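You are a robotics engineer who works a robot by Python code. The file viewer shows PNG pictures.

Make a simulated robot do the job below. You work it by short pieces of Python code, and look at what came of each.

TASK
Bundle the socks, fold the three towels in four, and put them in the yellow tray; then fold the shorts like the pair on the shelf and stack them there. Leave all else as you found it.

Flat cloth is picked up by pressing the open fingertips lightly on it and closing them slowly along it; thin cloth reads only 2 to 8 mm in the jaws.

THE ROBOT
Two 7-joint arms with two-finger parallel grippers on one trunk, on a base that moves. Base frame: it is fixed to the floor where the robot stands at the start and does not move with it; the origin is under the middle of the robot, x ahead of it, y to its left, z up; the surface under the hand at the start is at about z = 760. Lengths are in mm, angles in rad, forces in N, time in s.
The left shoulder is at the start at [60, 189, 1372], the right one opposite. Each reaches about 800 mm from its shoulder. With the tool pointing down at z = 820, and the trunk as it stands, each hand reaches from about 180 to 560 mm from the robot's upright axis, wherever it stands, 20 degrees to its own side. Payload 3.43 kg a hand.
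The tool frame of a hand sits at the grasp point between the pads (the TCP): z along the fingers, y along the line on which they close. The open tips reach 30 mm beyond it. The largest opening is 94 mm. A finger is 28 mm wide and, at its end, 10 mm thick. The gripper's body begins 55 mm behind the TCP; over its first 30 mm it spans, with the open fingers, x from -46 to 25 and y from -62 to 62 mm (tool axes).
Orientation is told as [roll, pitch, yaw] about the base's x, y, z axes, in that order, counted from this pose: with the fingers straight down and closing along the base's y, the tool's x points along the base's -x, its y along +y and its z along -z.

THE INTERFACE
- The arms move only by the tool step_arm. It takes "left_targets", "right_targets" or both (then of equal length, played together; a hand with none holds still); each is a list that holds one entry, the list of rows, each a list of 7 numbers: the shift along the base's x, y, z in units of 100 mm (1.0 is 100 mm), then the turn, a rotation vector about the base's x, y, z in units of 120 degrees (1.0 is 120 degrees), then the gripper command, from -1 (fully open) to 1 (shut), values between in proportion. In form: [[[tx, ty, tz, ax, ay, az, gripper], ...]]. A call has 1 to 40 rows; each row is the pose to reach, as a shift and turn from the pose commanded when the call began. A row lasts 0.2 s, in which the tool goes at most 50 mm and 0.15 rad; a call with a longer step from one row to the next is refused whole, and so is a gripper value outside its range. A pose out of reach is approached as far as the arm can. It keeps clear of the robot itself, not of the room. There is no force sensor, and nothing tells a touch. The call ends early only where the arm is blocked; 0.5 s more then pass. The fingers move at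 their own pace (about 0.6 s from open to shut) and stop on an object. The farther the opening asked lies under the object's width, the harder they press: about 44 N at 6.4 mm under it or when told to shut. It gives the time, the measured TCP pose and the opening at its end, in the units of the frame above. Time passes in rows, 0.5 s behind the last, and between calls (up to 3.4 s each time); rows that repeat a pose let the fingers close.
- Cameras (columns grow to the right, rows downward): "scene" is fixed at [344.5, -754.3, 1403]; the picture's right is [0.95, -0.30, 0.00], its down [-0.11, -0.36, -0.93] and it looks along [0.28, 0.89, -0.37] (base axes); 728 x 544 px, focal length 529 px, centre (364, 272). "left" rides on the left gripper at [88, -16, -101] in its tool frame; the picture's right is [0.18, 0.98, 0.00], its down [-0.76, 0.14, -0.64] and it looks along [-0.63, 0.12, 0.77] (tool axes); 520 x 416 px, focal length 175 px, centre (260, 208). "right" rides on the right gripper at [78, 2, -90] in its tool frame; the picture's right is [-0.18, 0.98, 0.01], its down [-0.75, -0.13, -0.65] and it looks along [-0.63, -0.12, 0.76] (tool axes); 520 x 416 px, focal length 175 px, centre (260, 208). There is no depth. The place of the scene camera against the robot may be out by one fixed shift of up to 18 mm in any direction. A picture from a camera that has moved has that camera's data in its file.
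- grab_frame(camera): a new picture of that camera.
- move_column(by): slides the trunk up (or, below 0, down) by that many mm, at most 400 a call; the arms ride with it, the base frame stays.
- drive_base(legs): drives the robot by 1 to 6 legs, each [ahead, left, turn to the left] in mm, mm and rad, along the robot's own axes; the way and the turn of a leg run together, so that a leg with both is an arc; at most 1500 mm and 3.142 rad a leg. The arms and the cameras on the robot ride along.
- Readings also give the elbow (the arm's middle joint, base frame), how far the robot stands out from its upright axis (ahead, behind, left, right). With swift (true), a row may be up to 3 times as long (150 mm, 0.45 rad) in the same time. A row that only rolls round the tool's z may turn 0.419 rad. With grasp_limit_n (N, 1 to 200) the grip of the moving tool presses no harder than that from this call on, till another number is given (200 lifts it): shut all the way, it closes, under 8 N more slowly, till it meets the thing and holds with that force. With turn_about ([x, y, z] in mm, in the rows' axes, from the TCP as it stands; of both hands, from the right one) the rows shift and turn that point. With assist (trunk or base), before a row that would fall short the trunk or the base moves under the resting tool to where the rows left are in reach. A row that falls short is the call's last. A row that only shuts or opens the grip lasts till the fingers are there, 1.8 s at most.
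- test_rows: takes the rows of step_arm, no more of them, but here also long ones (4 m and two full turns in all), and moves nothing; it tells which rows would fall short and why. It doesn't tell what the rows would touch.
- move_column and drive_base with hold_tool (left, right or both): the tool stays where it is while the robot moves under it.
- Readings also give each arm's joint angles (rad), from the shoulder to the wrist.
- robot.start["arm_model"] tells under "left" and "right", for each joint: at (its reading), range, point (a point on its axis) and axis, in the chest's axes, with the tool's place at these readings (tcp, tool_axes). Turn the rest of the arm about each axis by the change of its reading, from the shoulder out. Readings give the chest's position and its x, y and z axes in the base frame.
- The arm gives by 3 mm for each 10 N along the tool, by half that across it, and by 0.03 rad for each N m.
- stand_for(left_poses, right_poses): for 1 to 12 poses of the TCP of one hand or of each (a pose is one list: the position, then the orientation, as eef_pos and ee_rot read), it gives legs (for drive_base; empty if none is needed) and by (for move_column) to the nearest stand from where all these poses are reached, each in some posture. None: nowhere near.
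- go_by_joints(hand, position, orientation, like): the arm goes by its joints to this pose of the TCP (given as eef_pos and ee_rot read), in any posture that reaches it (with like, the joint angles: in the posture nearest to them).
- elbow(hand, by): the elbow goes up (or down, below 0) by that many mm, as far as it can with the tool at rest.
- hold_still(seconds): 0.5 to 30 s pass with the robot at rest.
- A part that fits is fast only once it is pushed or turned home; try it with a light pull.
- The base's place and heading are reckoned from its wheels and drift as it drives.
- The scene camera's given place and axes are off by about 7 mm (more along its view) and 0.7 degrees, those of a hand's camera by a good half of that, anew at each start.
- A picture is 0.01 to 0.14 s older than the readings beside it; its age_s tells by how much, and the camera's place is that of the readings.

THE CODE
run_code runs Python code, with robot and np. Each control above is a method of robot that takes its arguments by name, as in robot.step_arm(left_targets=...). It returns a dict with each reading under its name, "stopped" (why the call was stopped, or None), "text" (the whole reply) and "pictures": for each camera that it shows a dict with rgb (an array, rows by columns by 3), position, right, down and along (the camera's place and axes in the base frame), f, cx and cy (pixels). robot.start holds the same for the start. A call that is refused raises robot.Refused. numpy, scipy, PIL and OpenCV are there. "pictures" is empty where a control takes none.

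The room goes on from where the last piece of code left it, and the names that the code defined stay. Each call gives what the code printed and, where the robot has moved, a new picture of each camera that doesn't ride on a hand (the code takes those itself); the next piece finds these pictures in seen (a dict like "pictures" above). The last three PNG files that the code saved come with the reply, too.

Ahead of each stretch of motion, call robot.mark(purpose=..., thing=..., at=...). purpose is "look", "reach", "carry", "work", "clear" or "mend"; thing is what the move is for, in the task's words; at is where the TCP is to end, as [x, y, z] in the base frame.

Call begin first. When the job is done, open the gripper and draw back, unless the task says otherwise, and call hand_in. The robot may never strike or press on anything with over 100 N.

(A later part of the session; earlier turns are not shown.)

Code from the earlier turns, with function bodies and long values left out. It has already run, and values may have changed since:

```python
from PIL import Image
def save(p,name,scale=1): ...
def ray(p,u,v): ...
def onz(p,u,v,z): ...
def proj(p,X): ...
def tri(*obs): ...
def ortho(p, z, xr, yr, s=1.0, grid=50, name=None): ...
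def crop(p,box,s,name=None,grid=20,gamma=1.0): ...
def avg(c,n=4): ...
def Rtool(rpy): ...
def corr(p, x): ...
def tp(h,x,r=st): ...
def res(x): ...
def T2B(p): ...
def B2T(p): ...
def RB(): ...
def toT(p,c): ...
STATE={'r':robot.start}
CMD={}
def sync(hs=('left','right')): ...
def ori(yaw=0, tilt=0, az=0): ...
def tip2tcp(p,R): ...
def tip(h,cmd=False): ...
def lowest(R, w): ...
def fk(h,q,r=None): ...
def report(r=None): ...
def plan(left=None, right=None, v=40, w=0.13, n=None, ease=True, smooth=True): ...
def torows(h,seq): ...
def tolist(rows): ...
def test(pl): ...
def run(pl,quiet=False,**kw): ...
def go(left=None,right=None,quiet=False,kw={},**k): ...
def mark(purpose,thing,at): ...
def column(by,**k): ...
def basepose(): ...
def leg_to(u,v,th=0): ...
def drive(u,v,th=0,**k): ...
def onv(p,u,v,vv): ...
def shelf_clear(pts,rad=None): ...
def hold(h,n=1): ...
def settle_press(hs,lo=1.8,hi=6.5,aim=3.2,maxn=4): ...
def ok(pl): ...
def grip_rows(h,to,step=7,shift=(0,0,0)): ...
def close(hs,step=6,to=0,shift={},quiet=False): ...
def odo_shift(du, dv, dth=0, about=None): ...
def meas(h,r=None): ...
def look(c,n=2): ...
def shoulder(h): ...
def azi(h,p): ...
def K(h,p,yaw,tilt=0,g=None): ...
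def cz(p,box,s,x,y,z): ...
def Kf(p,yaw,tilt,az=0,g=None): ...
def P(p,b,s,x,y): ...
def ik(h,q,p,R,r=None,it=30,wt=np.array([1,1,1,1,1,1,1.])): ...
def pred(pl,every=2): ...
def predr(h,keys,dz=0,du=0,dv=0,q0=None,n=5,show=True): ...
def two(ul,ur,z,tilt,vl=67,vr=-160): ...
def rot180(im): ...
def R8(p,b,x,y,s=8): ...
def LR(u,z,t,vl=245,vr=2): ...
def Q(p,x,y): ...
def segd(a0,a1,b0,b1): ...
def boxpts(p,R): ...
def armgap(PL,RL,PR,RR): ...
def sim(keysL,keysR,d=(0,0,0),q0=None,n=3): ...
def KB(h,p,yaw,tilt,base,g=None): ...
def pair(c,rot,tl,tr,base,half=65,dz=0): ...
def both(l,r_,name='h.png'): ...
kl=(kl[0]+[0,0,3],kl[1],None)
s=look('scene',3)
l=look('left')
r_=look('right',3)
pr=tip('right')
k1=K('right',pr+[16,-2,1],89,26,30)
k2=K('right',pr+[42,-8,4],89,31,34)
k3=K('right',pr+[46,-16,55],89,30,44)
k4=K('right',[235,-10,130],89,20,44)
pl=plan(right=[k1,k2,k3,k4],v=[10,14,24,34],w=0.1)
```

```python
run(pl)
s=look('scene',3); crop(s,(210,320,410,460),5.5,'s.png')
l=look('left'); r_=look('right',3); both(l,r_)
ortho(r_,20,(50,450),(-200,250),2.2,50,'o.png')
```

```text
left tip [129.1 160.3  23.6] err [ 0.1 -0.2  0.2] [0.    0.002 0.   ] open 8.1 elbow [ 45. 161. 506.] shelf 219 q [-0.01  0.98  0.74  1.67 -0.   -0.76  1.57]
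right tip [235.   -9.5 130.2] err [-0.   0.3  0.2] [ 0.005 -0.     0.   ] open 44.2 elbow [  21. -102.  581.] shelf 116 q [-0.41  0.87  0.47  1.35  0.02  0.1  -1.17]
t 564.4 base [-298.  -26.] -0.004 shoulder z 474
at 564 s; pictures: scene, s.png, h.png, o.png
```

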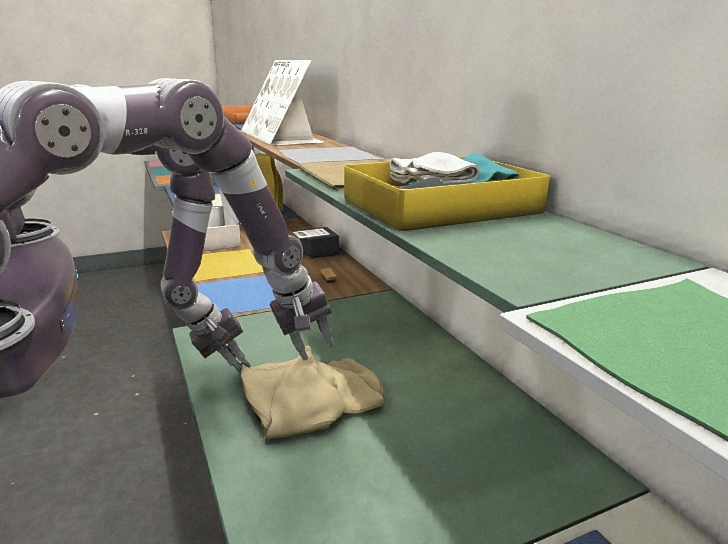

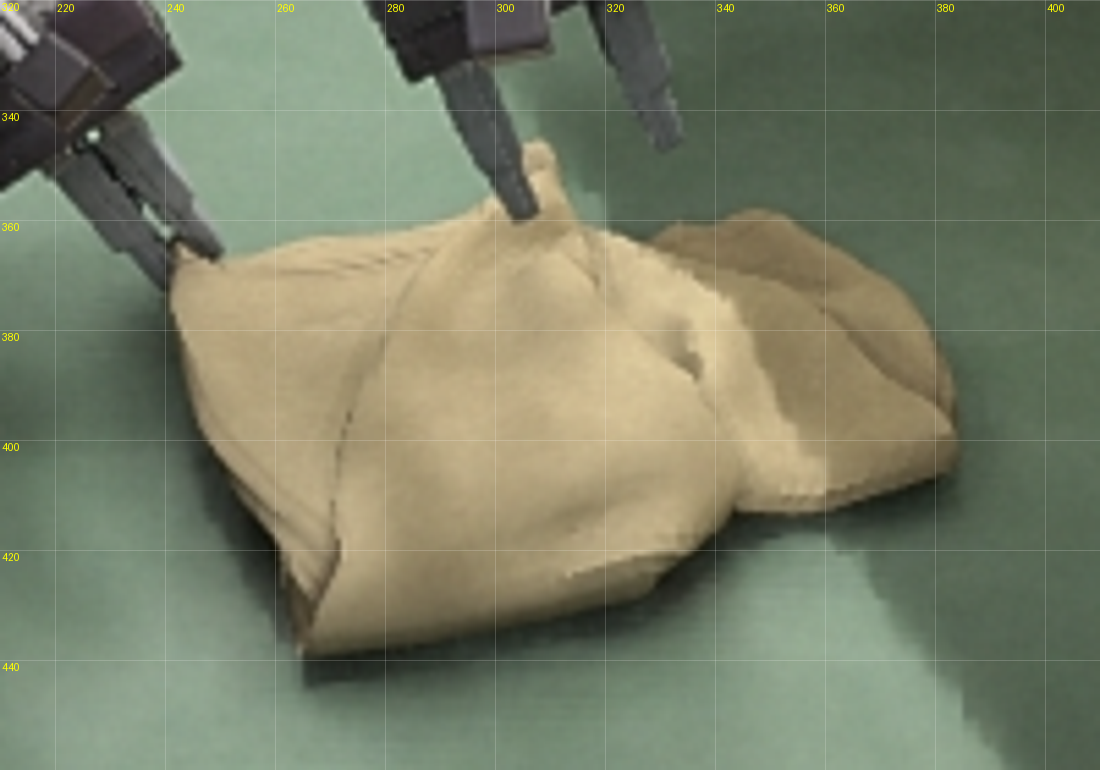

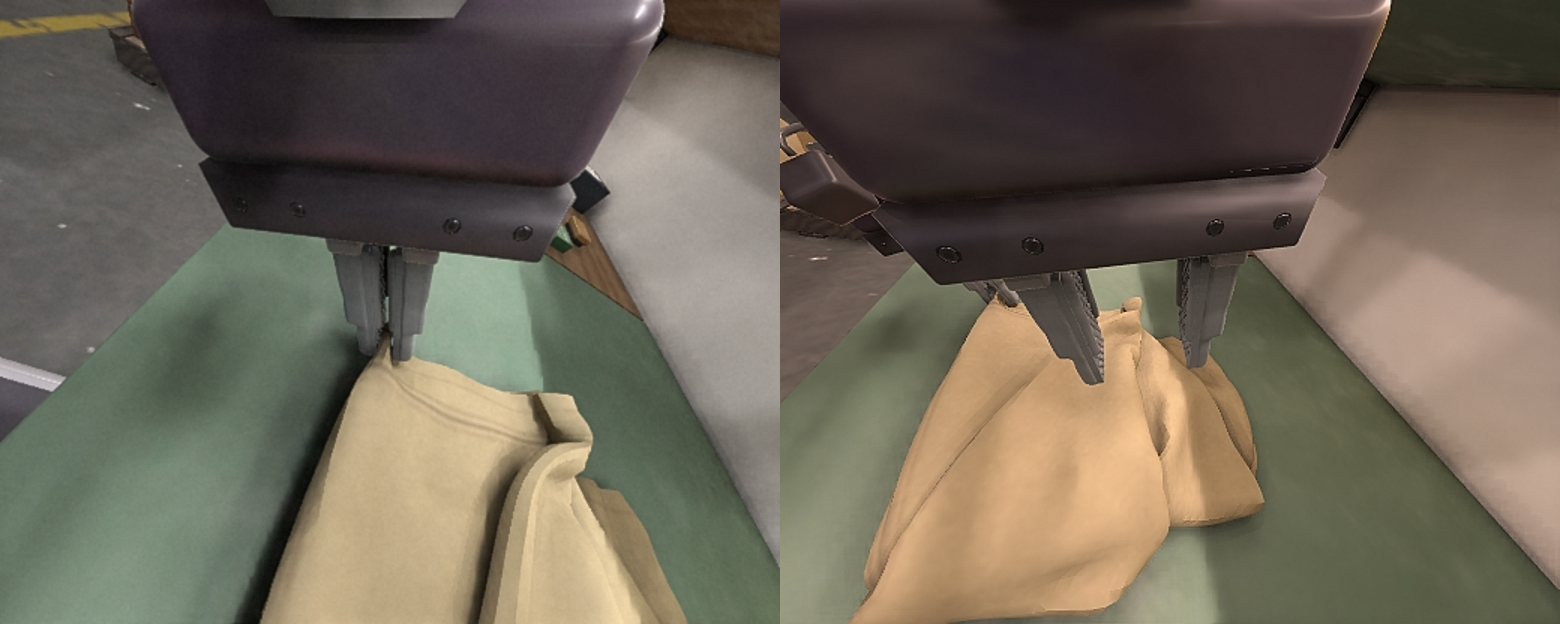

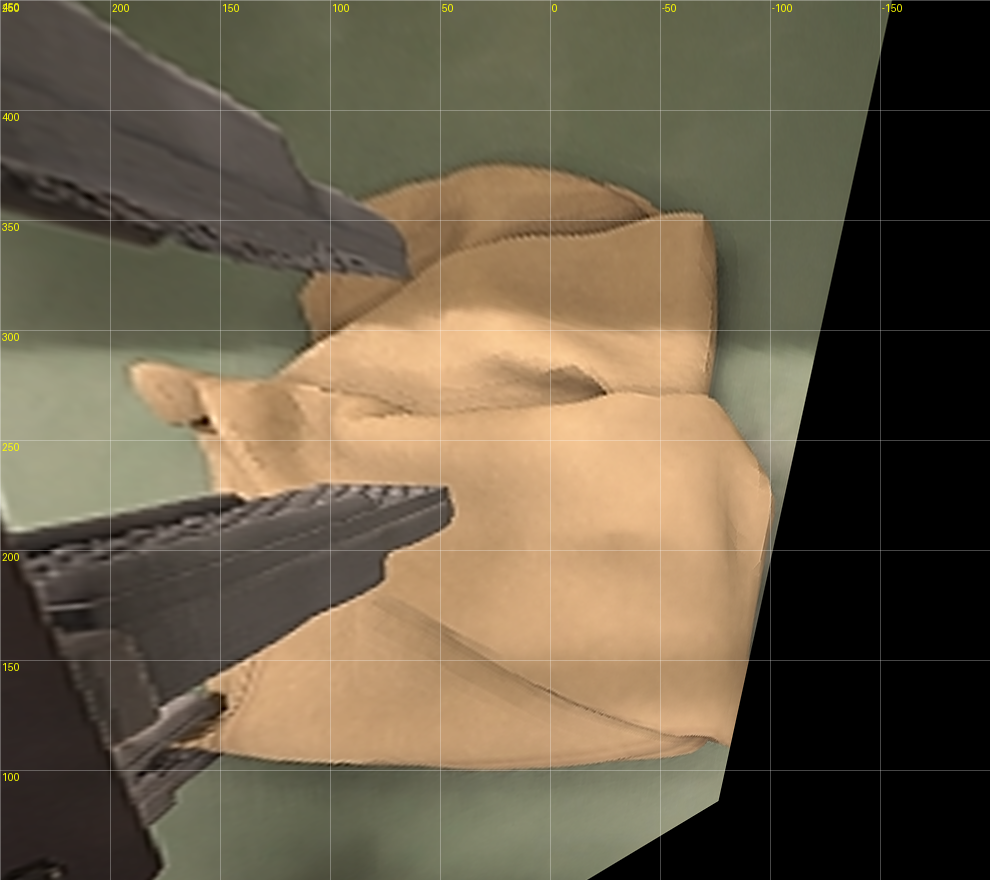

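```python
rA=r_
kh=Kf([143,-32,78],68,9,40,40)
sim([(tip('left',True),CMD['left'][1])]*2,[kh,Kf([143,-32,22],68,9,40,40)])
pl=plan(right=[kh],v=28,w=0.1); pred(pl); assert ok(pl)
run(pl)
r_=look('right',3); l=look('left'); both(l,r_)
ims=[ortho(p,z,(80,230),(-110,90),2.6,25) for z in(20,35) for p in(rA,r_)]
W,H=ims[0].size; im=Image.new('RGB',(2*W,2*H))
for i,a in enumerate(ims): im.paste(a,((i%2)*W,(i//2)*H))
im.save('o.png'); print(rA['position'],r_['position'])
```

```text
[129. 160.  23.] [143 -32  78] res 0 gap 89 34 shelf 138 qL [-0.   1.7  0.  -0.8  1.6] qR [-0.4  1.4  0.3  0.1 -1.1]
[129. 160.  23.] [143 -32  22] res 0 gap 71 31 shelf 179 qL [-0.   1.7  0.  -0.8  1.6] qR [-0.4  1.2  0.4  0.1 -1.2]
right shelf [121, 133, 148, 161, 171, 175] res 0 j6 [0.11, 0.11, 0.13] q end [-0.42  0.85  0.6   1.41  0.34  0.13 -1.1 ]
6 rows: every row is in reach
left tip [129.1 160.3  23.6] err [-0.  -0.2  0.2] [0.    0.002 0.   ] open 8.1 elbow [ 45. 161. 506.] shelf 220 q [-0.01  0.98  0.74  1.67  0.   -0.76  1.57]
right tip [143.1 -32.5  78.3] err [-0.  -0.5  0.3] [-0.001 -0.004 -0.   ] open 40.3 elbow [ 16. -99. 564.] shelf 177 q [-0.42  0.84  0.62  1.41  0.34  0.12 -1.1 ]
t 566.0 base [-298.  -26.] -0.004 shoulder z 474
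[ 196.338 -107.121  240.192] [  98.271 -120.052  194.851]
at 566 s; pictures: scene, h.png, o.png
```

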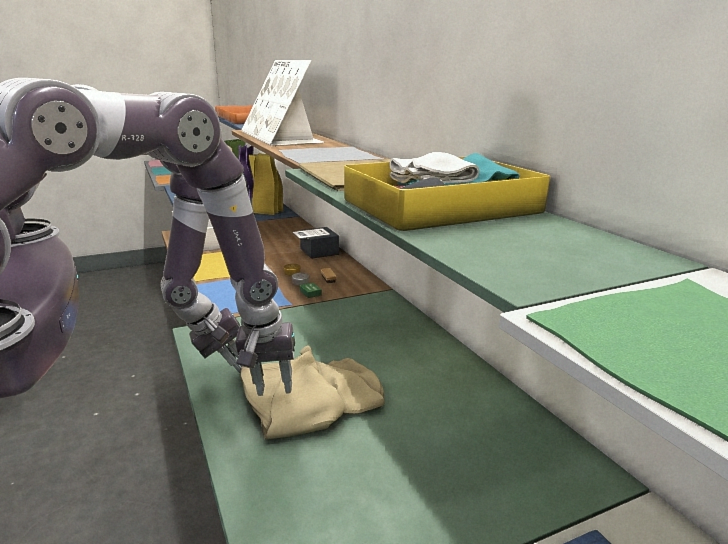

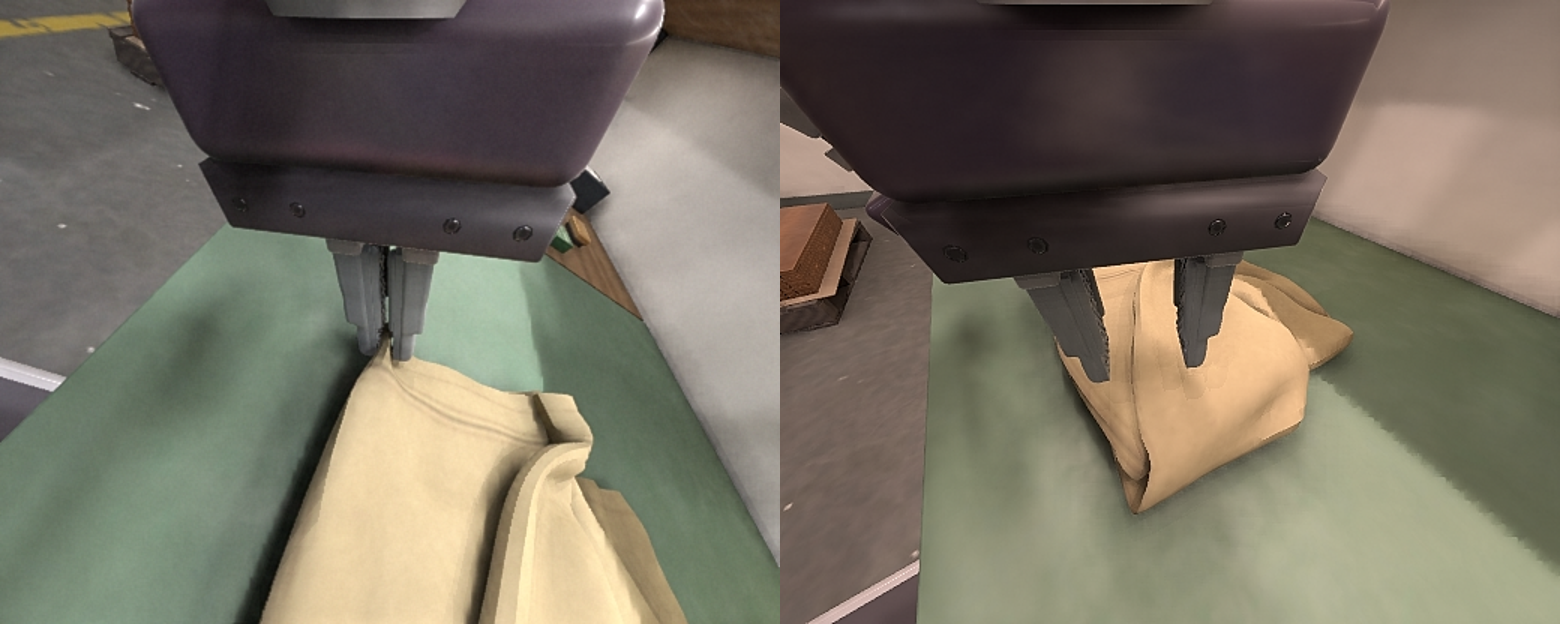

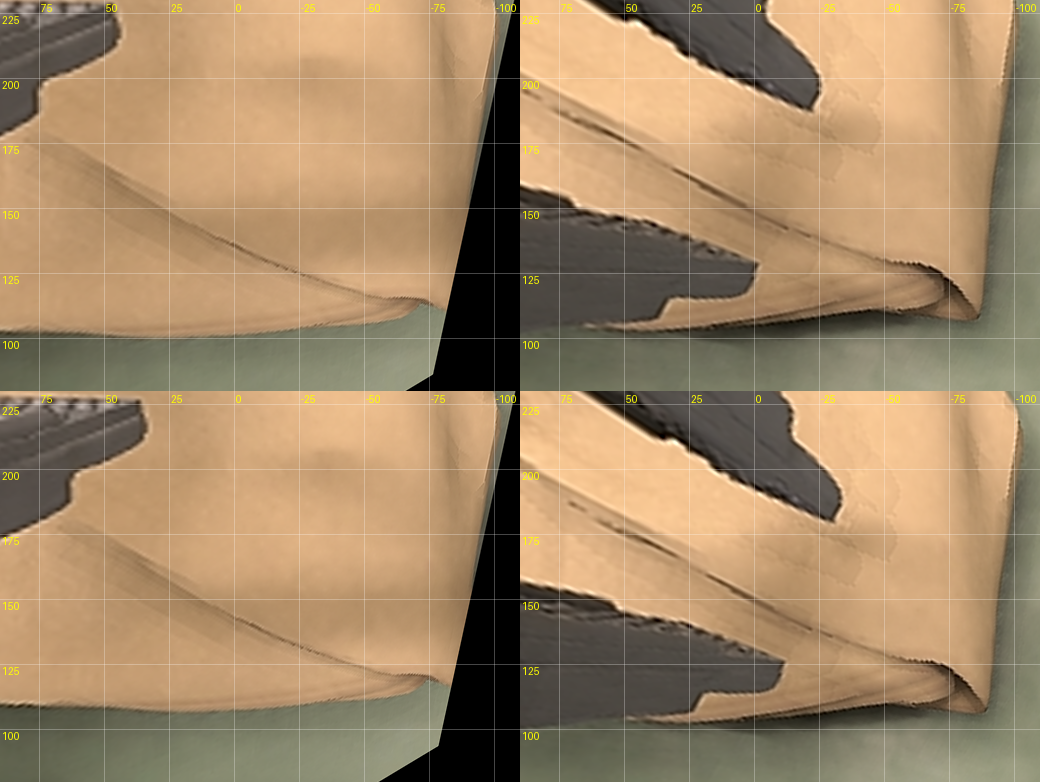

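```python
mark('mend','shorts',[149,-33,55])
go(right=[Kf([149,-33,25],68,9,40,40)],v=16)
r_=look('right',2); l=look('left'); both(l,r_)
s=look('scene',2); crop(s,(210,320,410,460),5.5,'s.png')
```

```text
left tip [128.8 160.2  23.7] err [-0.2 -0.3  0.3] [0.    0.002 0.   ] open 8.1 elbow [ 45. 161. 506.] shelf 220 q [-0.01  0.98  0.74  1.67  0.   -0.76  1.57]
right tip [148.5 -32.8  25.9] err [-0.7  0.2  0.9] [-0.002 -0.005 -0.   ] open 40.3 elbow [ 25. -97. 513.] shelf 182 q [-0.42  1.    0.65  1.24  0.39  0.1  -1.16]
t 567.5 base [-298.  -26.] -0.004 shoulder z 474
at 568 s; pictures: scene, h.png, s.png
```

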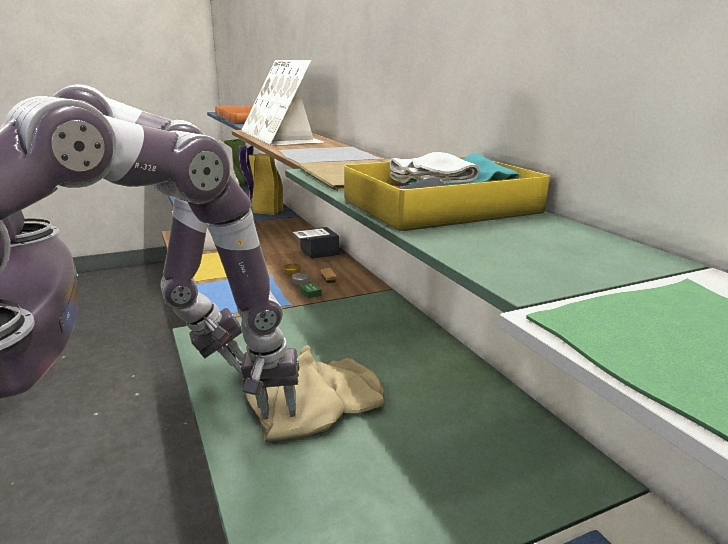

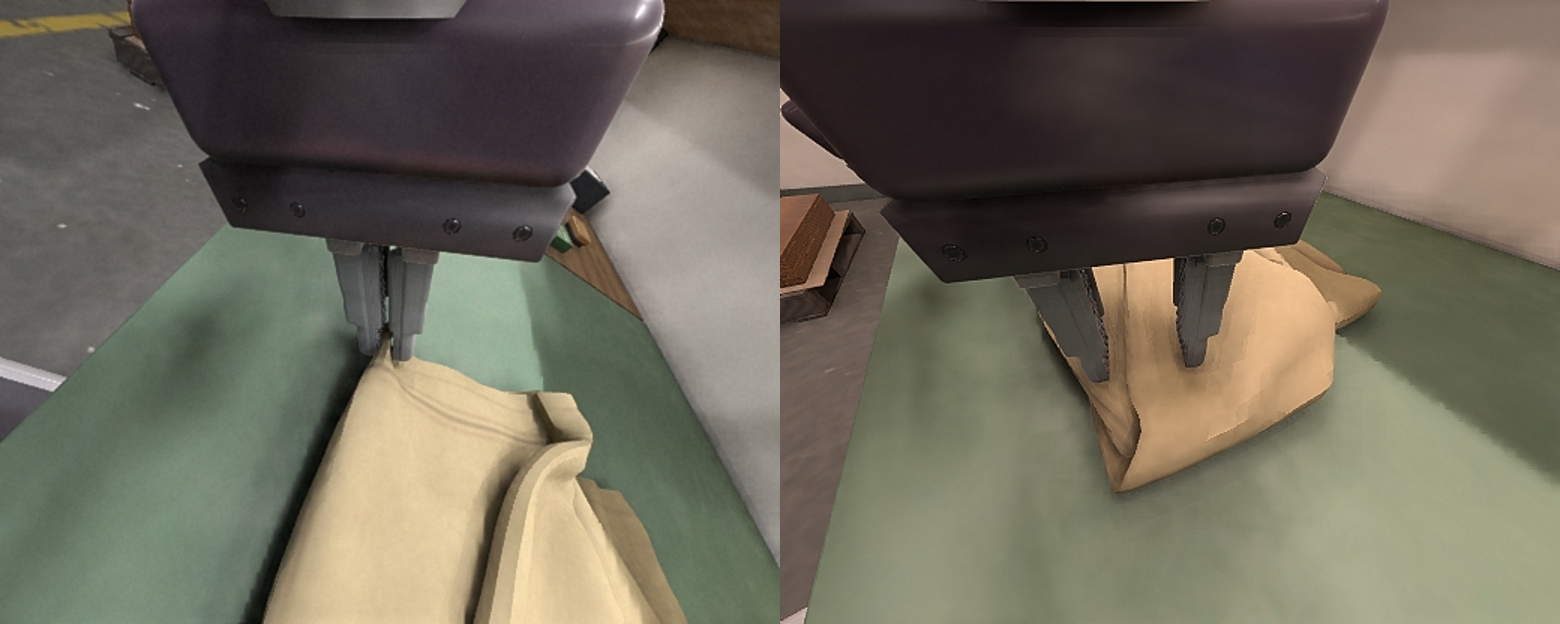

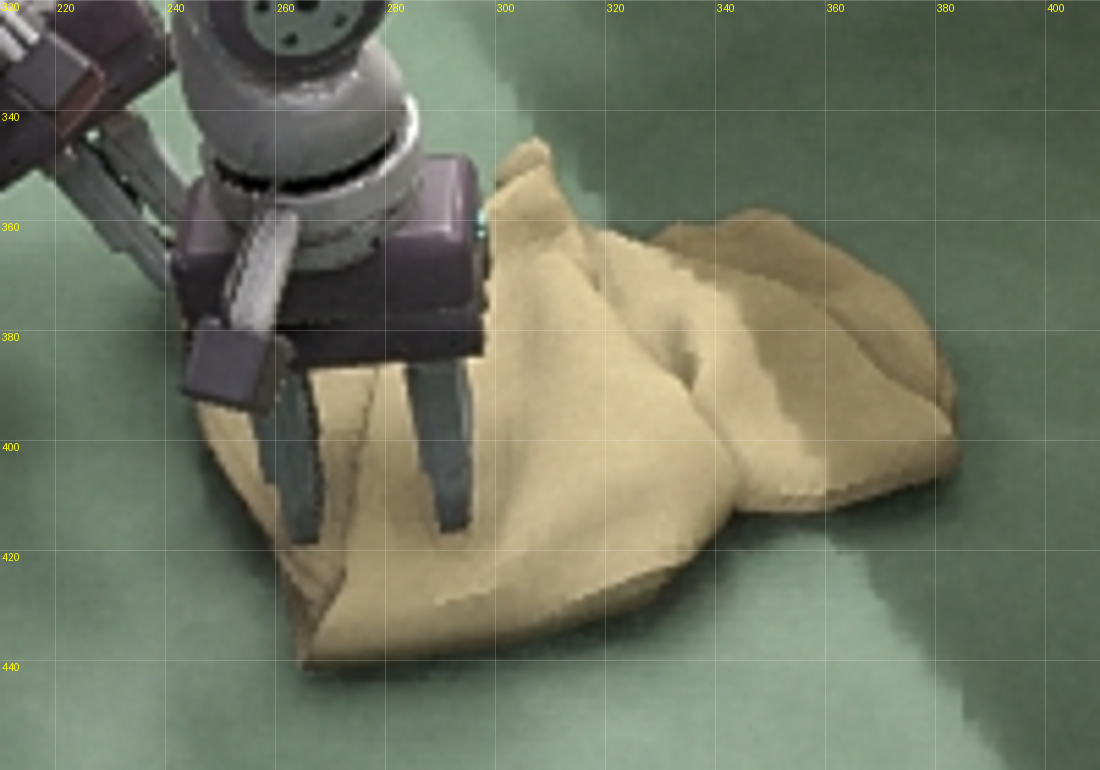

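```python
go(right=[Kf([149,-33,22.5],68,9,40,40)],v=10,ease=False,quiet=True)
close(['right'],step=6,shift={'right':(-12,5,0)})
pl=plan(right=[Kf([150,-34,62],72,10,30),Kf([185,-42,100],80,14,15)],v=16,w=0.08); assert ok(pl); run(pl)
r_=look('right',2); l=look('left'); both(l,r_)
s=look('scene',2); crop(s,(210,300,410,460),5.5,'s.png')
```

```text
left tip [129.1 160.3  23.6] err [-0.  -0.2  0.2] [0.    0.002 0.   ] open 8.1 elbow [ 45. 161. 507.] shelf 220 q [-0.01  0.98  0.74  1.67  0.   -0.76  1.57]
right tip [137.4 -28.4  23.3] err [ 0.2 -0.4  0.8] [-0.002 -0.008 -0.001] open 2.6 elbow [ 18. -92. 513.] shelf 193 q [-0.44  0.97  0.71  1.23  0.43  0.08 -1.18]
t 570.0 base [-298.  -26.] -0.004 shoulder z 474
8 rows: every row is in reach
left tip [129.1 160.3  23.7] err [-0.  -0.2  0.3] [0.    0.002 0.   ] open 8.1 elbow [ 45. 161. 507.] shelf 220 q [-0.01  0.98  0.74  1.67 -0.   -0.76  1.57]
right tip [184.9 -42.5  99.7] err [-0.2 -0.5 -0.3] [-0.002 -0.002 -0.003] open 2.3 elbow [  14. -105.  574.] shelf 157 q [-0.41  0.81  0.62  1.38 -0.39  0.1  -0.61]
t 572.2 base [-298.  -26.] -0.004 shoulder z 474
at 572 s; pictures: scene, h.png, s.png
```

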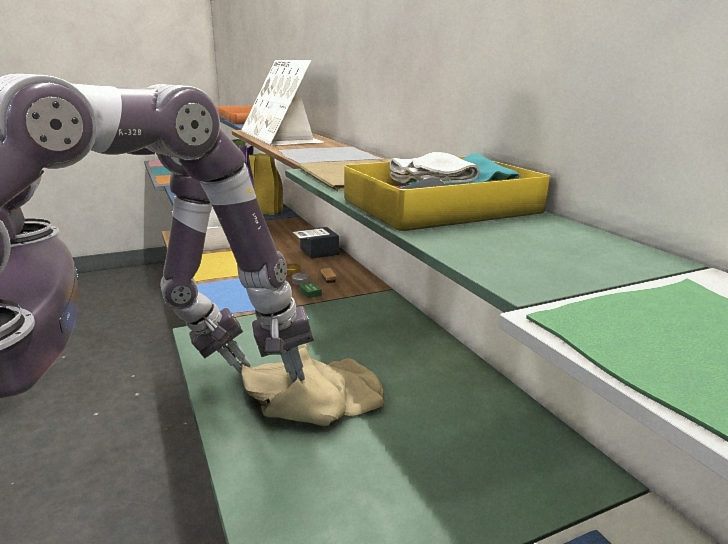

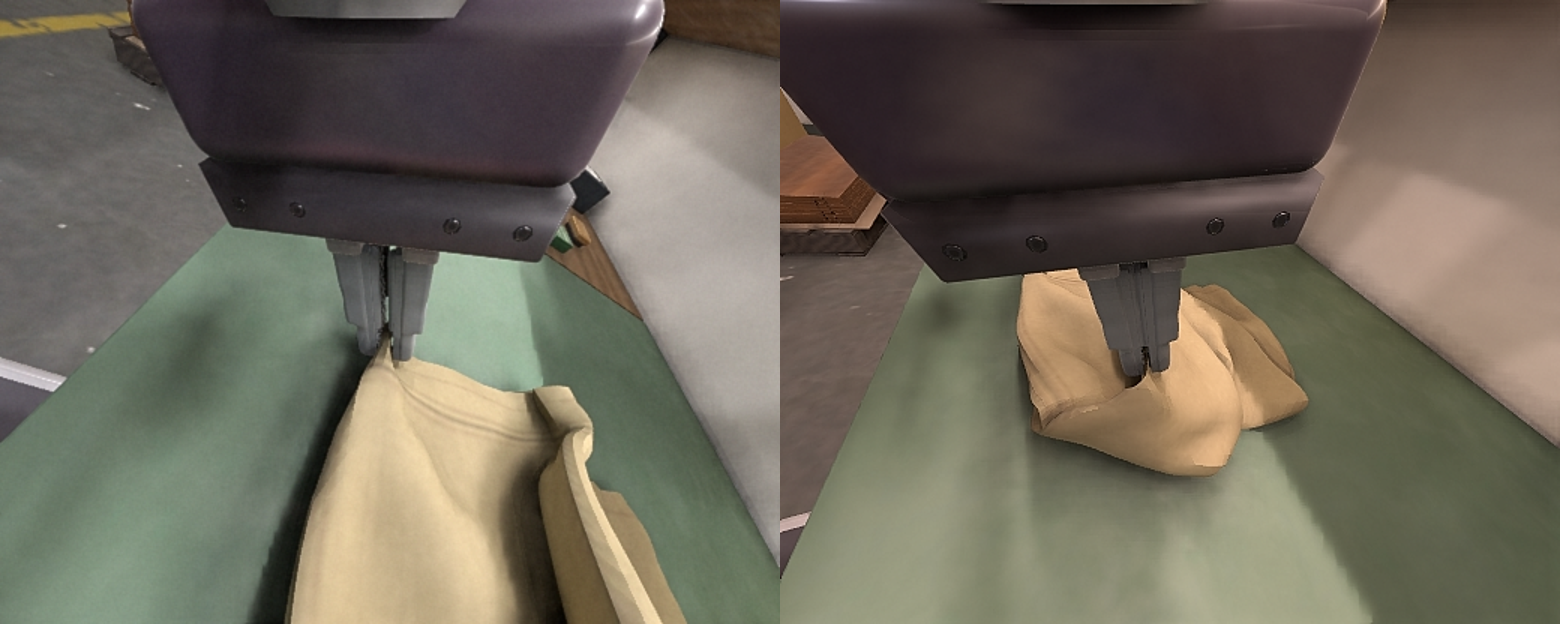

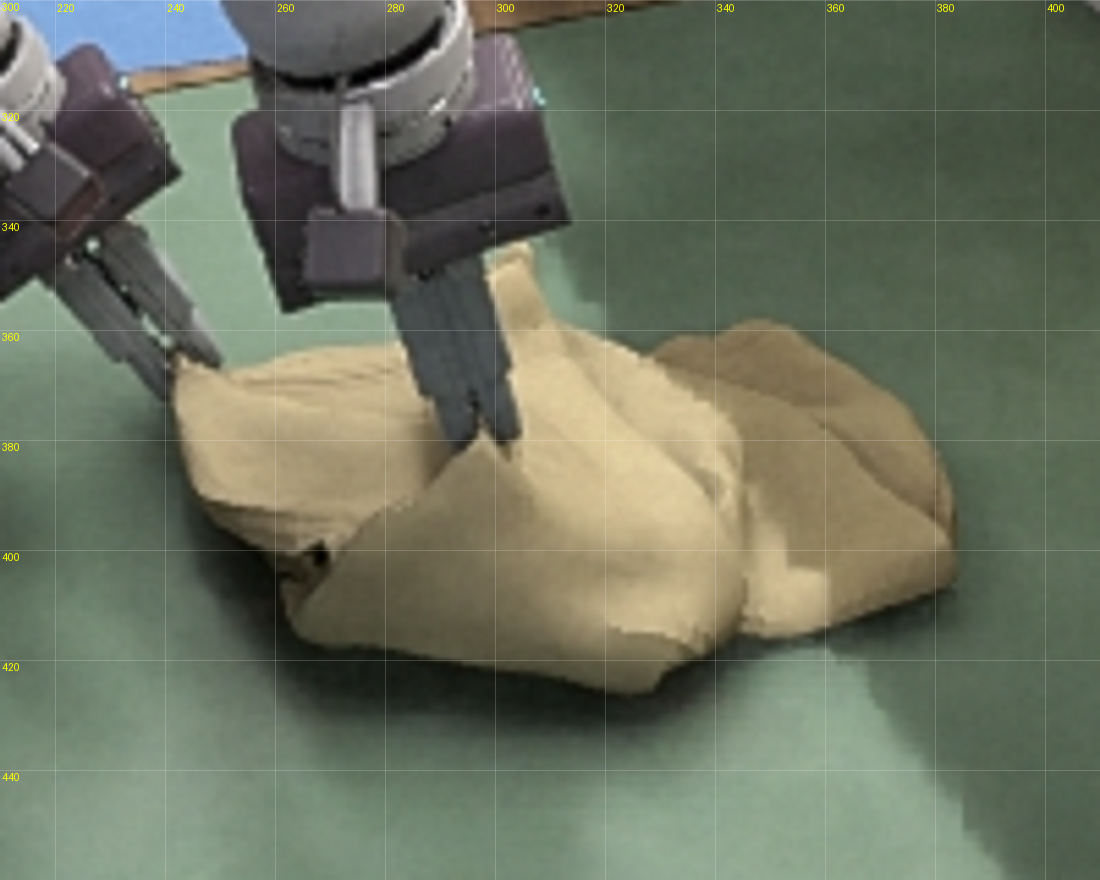

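```python
mark('mend','shorts',[365,-60,60])
pl=plan(right=[Kf([225,-62,115],88,17,15),Kf([285,-72,110],98,22,15)],v=14,w=0.08); pred(pl); assert ok(pl); run(pl)
r_=look('right',2); l=look('left'); both(l,r_)
s=look('scene',2); crop(s,(210,300,410,460),5.5,'s.png')
```

```text
right shelf [152, 145, 136, 127, 119, 112, 104, 97, 91, 88] res 0 j6 [0.1, 0.09, 0.08, 0.07, 0.07] q end [-0.27  1.11  0.19  1.38 -0.01  0.08 -1.44]
10 rows: every row is in reach
left tip [129.1 160.1  23.7] err [-0.1 -0.4  0.3] [0.    0.001 0.   ] open 8.1 elbow [ 45. 161. 506.] shelf 219 q [-0.01  0.98  0.74  1.67 -0.   -0.76  1.57]
right tip [284.7 -72.1 109.9] err [-0.3 -0.1 -0.1] [-0.001 -0.001  0.   ] open 2.3 elbow [  54. -133.  558.] shelf 91 q [-0.27  1.11  0.17  1.41 -0.03  0.06 -1.42]
t 574.7 base [-298.  -26.] -0.004 shoulder z 474
at 575 s; pictures: scene, h.png, s.png
```

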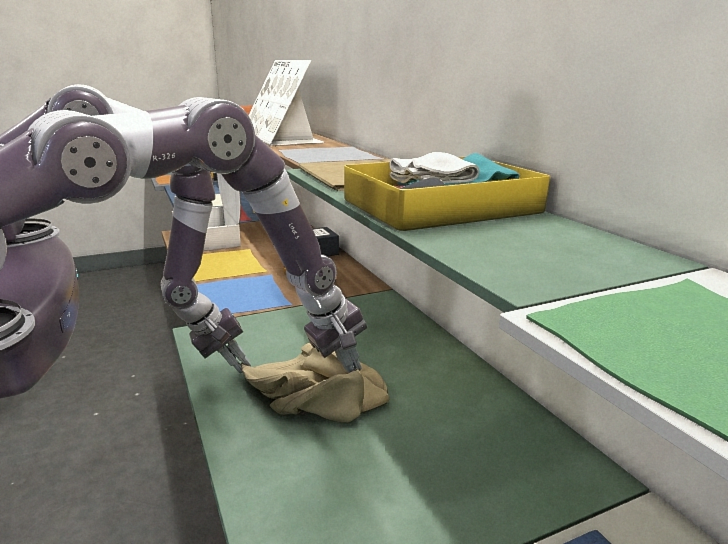

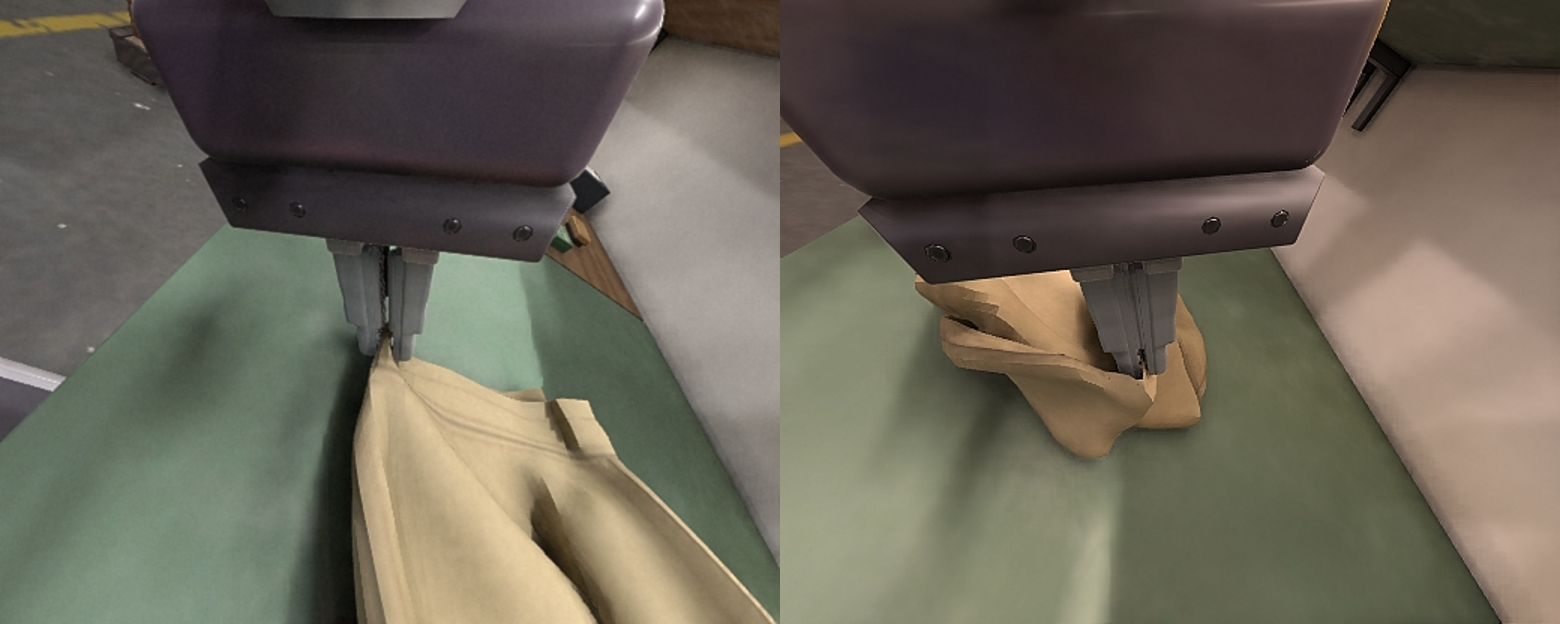

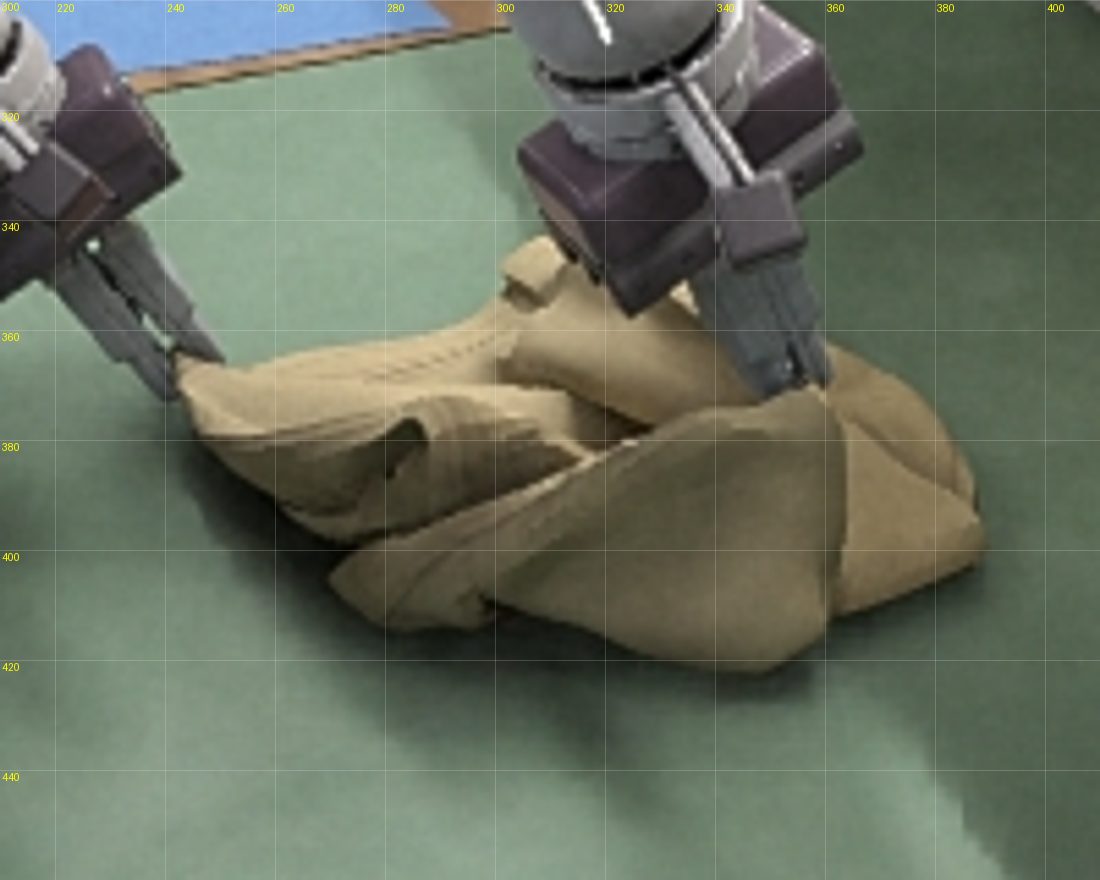

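```python
r_=look('right',4); s=look('scene',4)
im=crop(r_,(220,90,450,260),5,None,0,0.85).rotate(180); im.save('r.png')
crop(s,(230,330,400,435),6.5,'s.png',10,0.8)
```

```text
at 575 s; pictures: r.png, s.png
```

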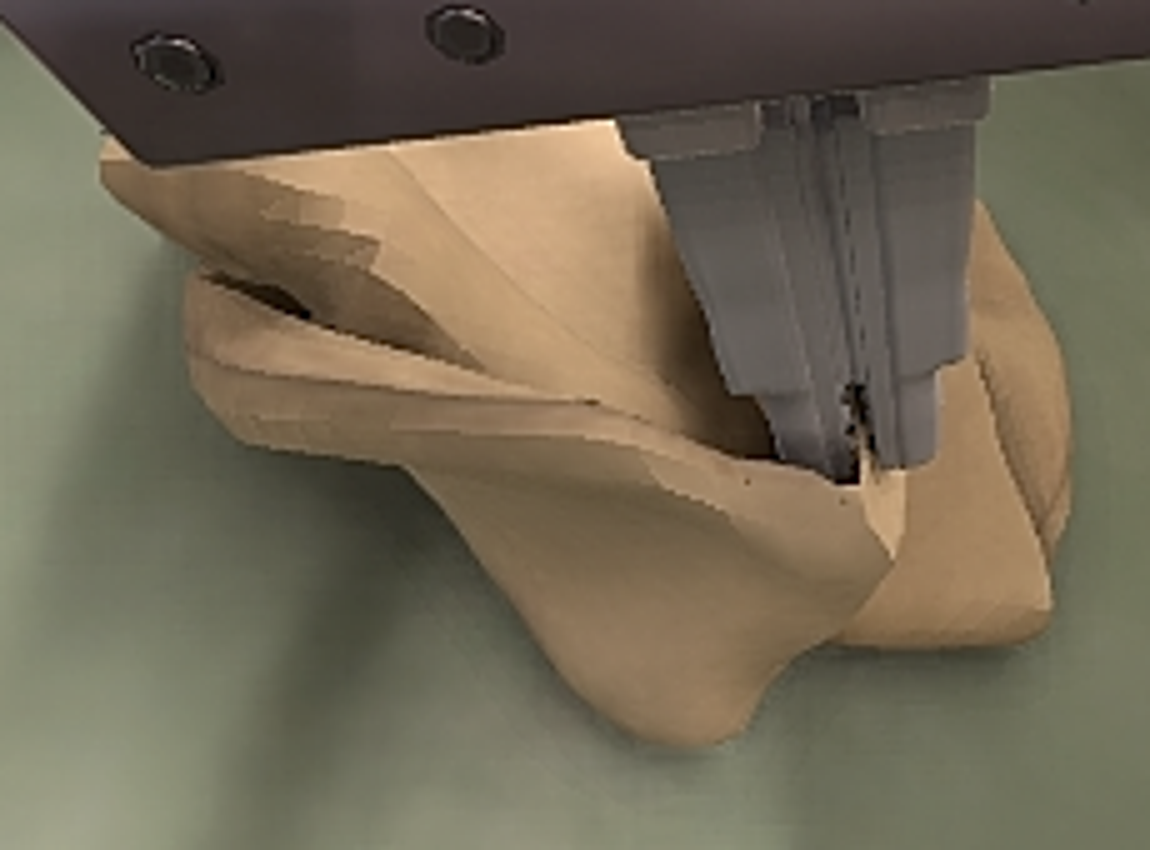

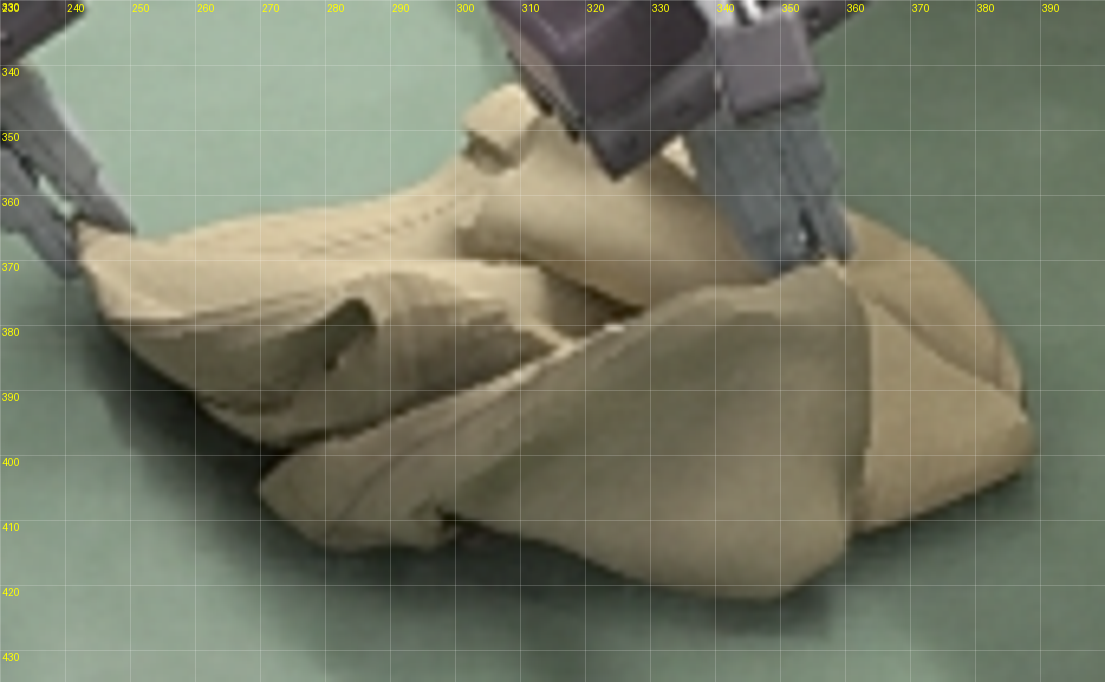

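```python
RR=lambda x,y:(r_,450-x/5,260-y/5)
for sp in[(286,375),(290,372),(246,379),(270,405),(345,422),(388,398),(312,371)]:
    for rp in[(380,245),(290,200),(105,170),(190,340),(690,748),(1050,625),(300,310)]:
        X,res=tri((s,*sp),RR(*rp))
        if max(res)<7 and -10<X[2]<160: print(sp,rp,X,res)
```

```text
(286, 375) (105, 170) [161.6 -42.9 100.5] [4.8, 4.8]
(290, 372) (105, 170) [167.6 -50.7 109.5] [5.2, 5.2]
(270, 405) (290, 200) [142.5  41.1  -3.5] [6.5, 6.5]
(388, 398) (1050, 625) [367.3 -63.2  11.7] [2.3, 2.3]
(312, 371) (380, 245) [206.9 -57.4 108.7] [2.5, 2.5]
(312, 371) (290, 200) [201.  -67.4 119.8] [1.8, 1.8]
(312, 371) (105, 170) [193.4 -86.3 135.1] [4.4, 4.4]
(312, 371) (190, 340) [198.6 -89.1 126.1] [5.7, 5.7]
(312, 371) (300, 310) [203.2 -75.5 117.2] [5.7, 5.7]
at 575 s; pictures: none, as the robot has not moved
```

```python
pl=plan(right=[Kf([312,-68,75],100,24,15),Kf([335,-58,42],102,27,15)],v=14,w=0.08); pred(pl); assert ok(pl); run(pl)
r_=look('right',3); l=look('left'); both(l,r_)
s=look('scene',3); crop(s,(230,330,400,435),6.5,'s.png',10,0.8)
```

```text
right shelf [88, 88, 87, 87, 89, 92, 95, 96] res 0 j6 [0.07, 0.08, 0.08, 0.08] q end [-0.27  1.45  0.09  1.05 -0.01  0.08 -1.51]
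8 rows: every row is in reach
left tip [129.1 160.1  23.7] err [-0.1 -0.4  0.3] [0.    0.001 0.   ] open 8.1 elbow [ 45. 161. 506.] shelf 219 q [-0.01  0.98  0.74  1.67 -0.   -0.76  1.57]
right tip [334.9 -58.2  41.9] err [-0.  -0.2 -0. ] [ 0.002  0.003 -0.001] open 2.6 elbow [  66. -130.  467.] shelf 96 q [-0.27  1.44  0.1   1.06  0.01  0.08 -1.52]
t 577.1 base [-298.  -26.] -0.004 shoulder z 474
at 577 s; pictures: scene, h.png, s.png
```

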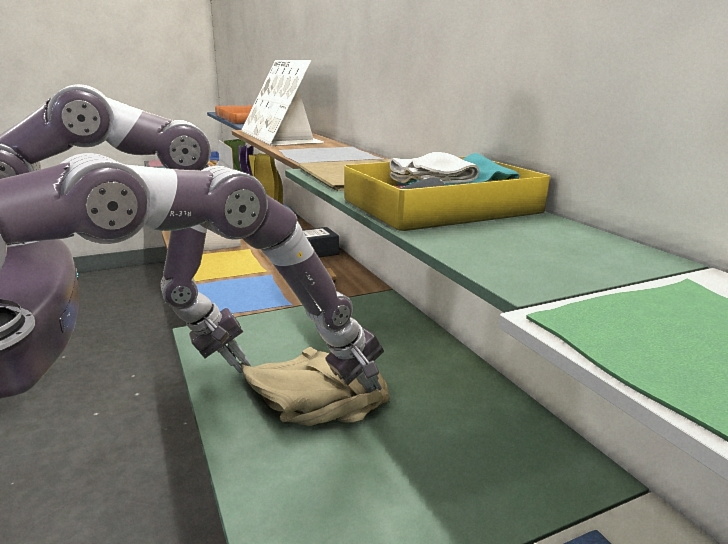

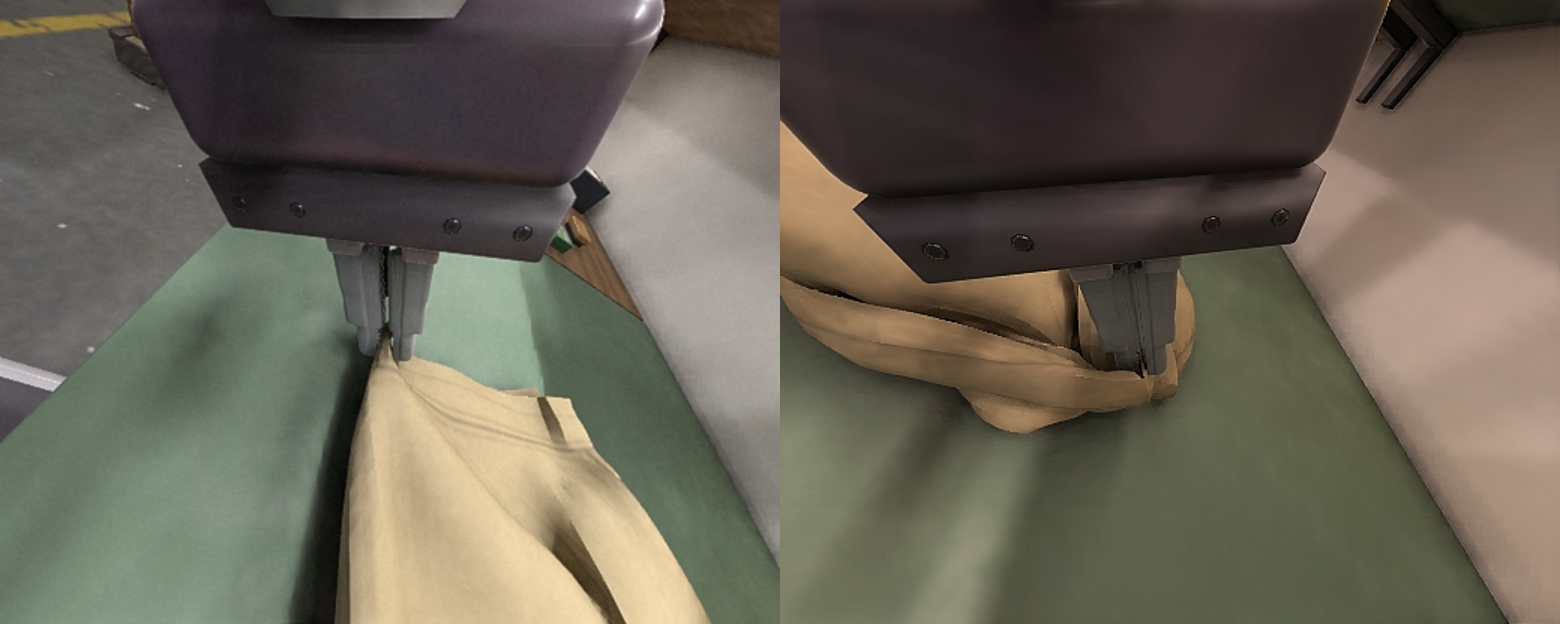

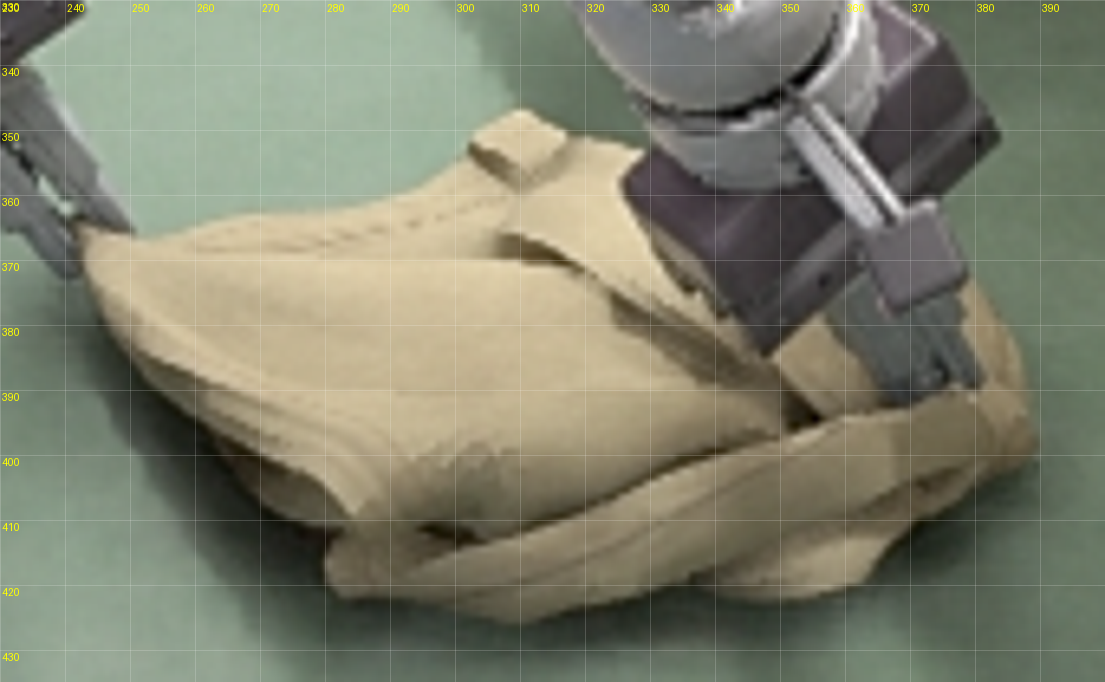

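```python
mark('mend','shorts',[190,-80,130])
p0=tip('right',True)
pl=plan(right=[Kf(p0+[8,0,4],102,27,15,40),Kf(p0+[8,-4,50],98,25,15,44),Kf([260,-85,125],55,18,15,44),Kf([195,-85,115],10,12,15,44)],v=[10,20,30,30],w=0.13); pred(pl); assert ok(pl); run(pl)
r_=look('right',3); l=look('left'); both(l,r_)
s=look('scene',3); crop(s,(230,330,400,435),6.5,'s.png',10,0.8)
ortho(r_,20,(50,450),(-200,250),2.2,50,'o.png')
```

```text
right shelf [94, 91, 85, 69, 57, 53, 55, 63, 73, 83, 91, 99, 106, 113, 120, 127, 132, 134] res 0 j6 [0.09, 0.13, 0.19, 0.2, 0.15, 0.12, 0.11, 0.11, 0.11] q end [-0.29  0.93  0.29  1.61 -0.06  0.1   0.17]
18 rows: every row is in reach
left tip [129.1 160.1  23.6] err [ 0.  -0.4  0.2] [ 0.     0.003 -0.001] open 8.1 elbow [ 45. 161. 506.] shelf 219 q [-0.01  0.98  0.74  1.67  0.   -0.76  1.57]
right tip [195.1 -85.6 115.2] err [ 0.  -0.6  0.2] [ 0.001 -0.002  0.001] open 44.5 elbow [  34. -132.  594.] shelf 136 q [-0.29  0.9   0.33  1.6  -0.07  0.1   0.18]
t 581.0 base [-298.  -26.] -0.004 shoulder z 474
at 581 s; pictures: scene, h.png, s.png, o.png
```

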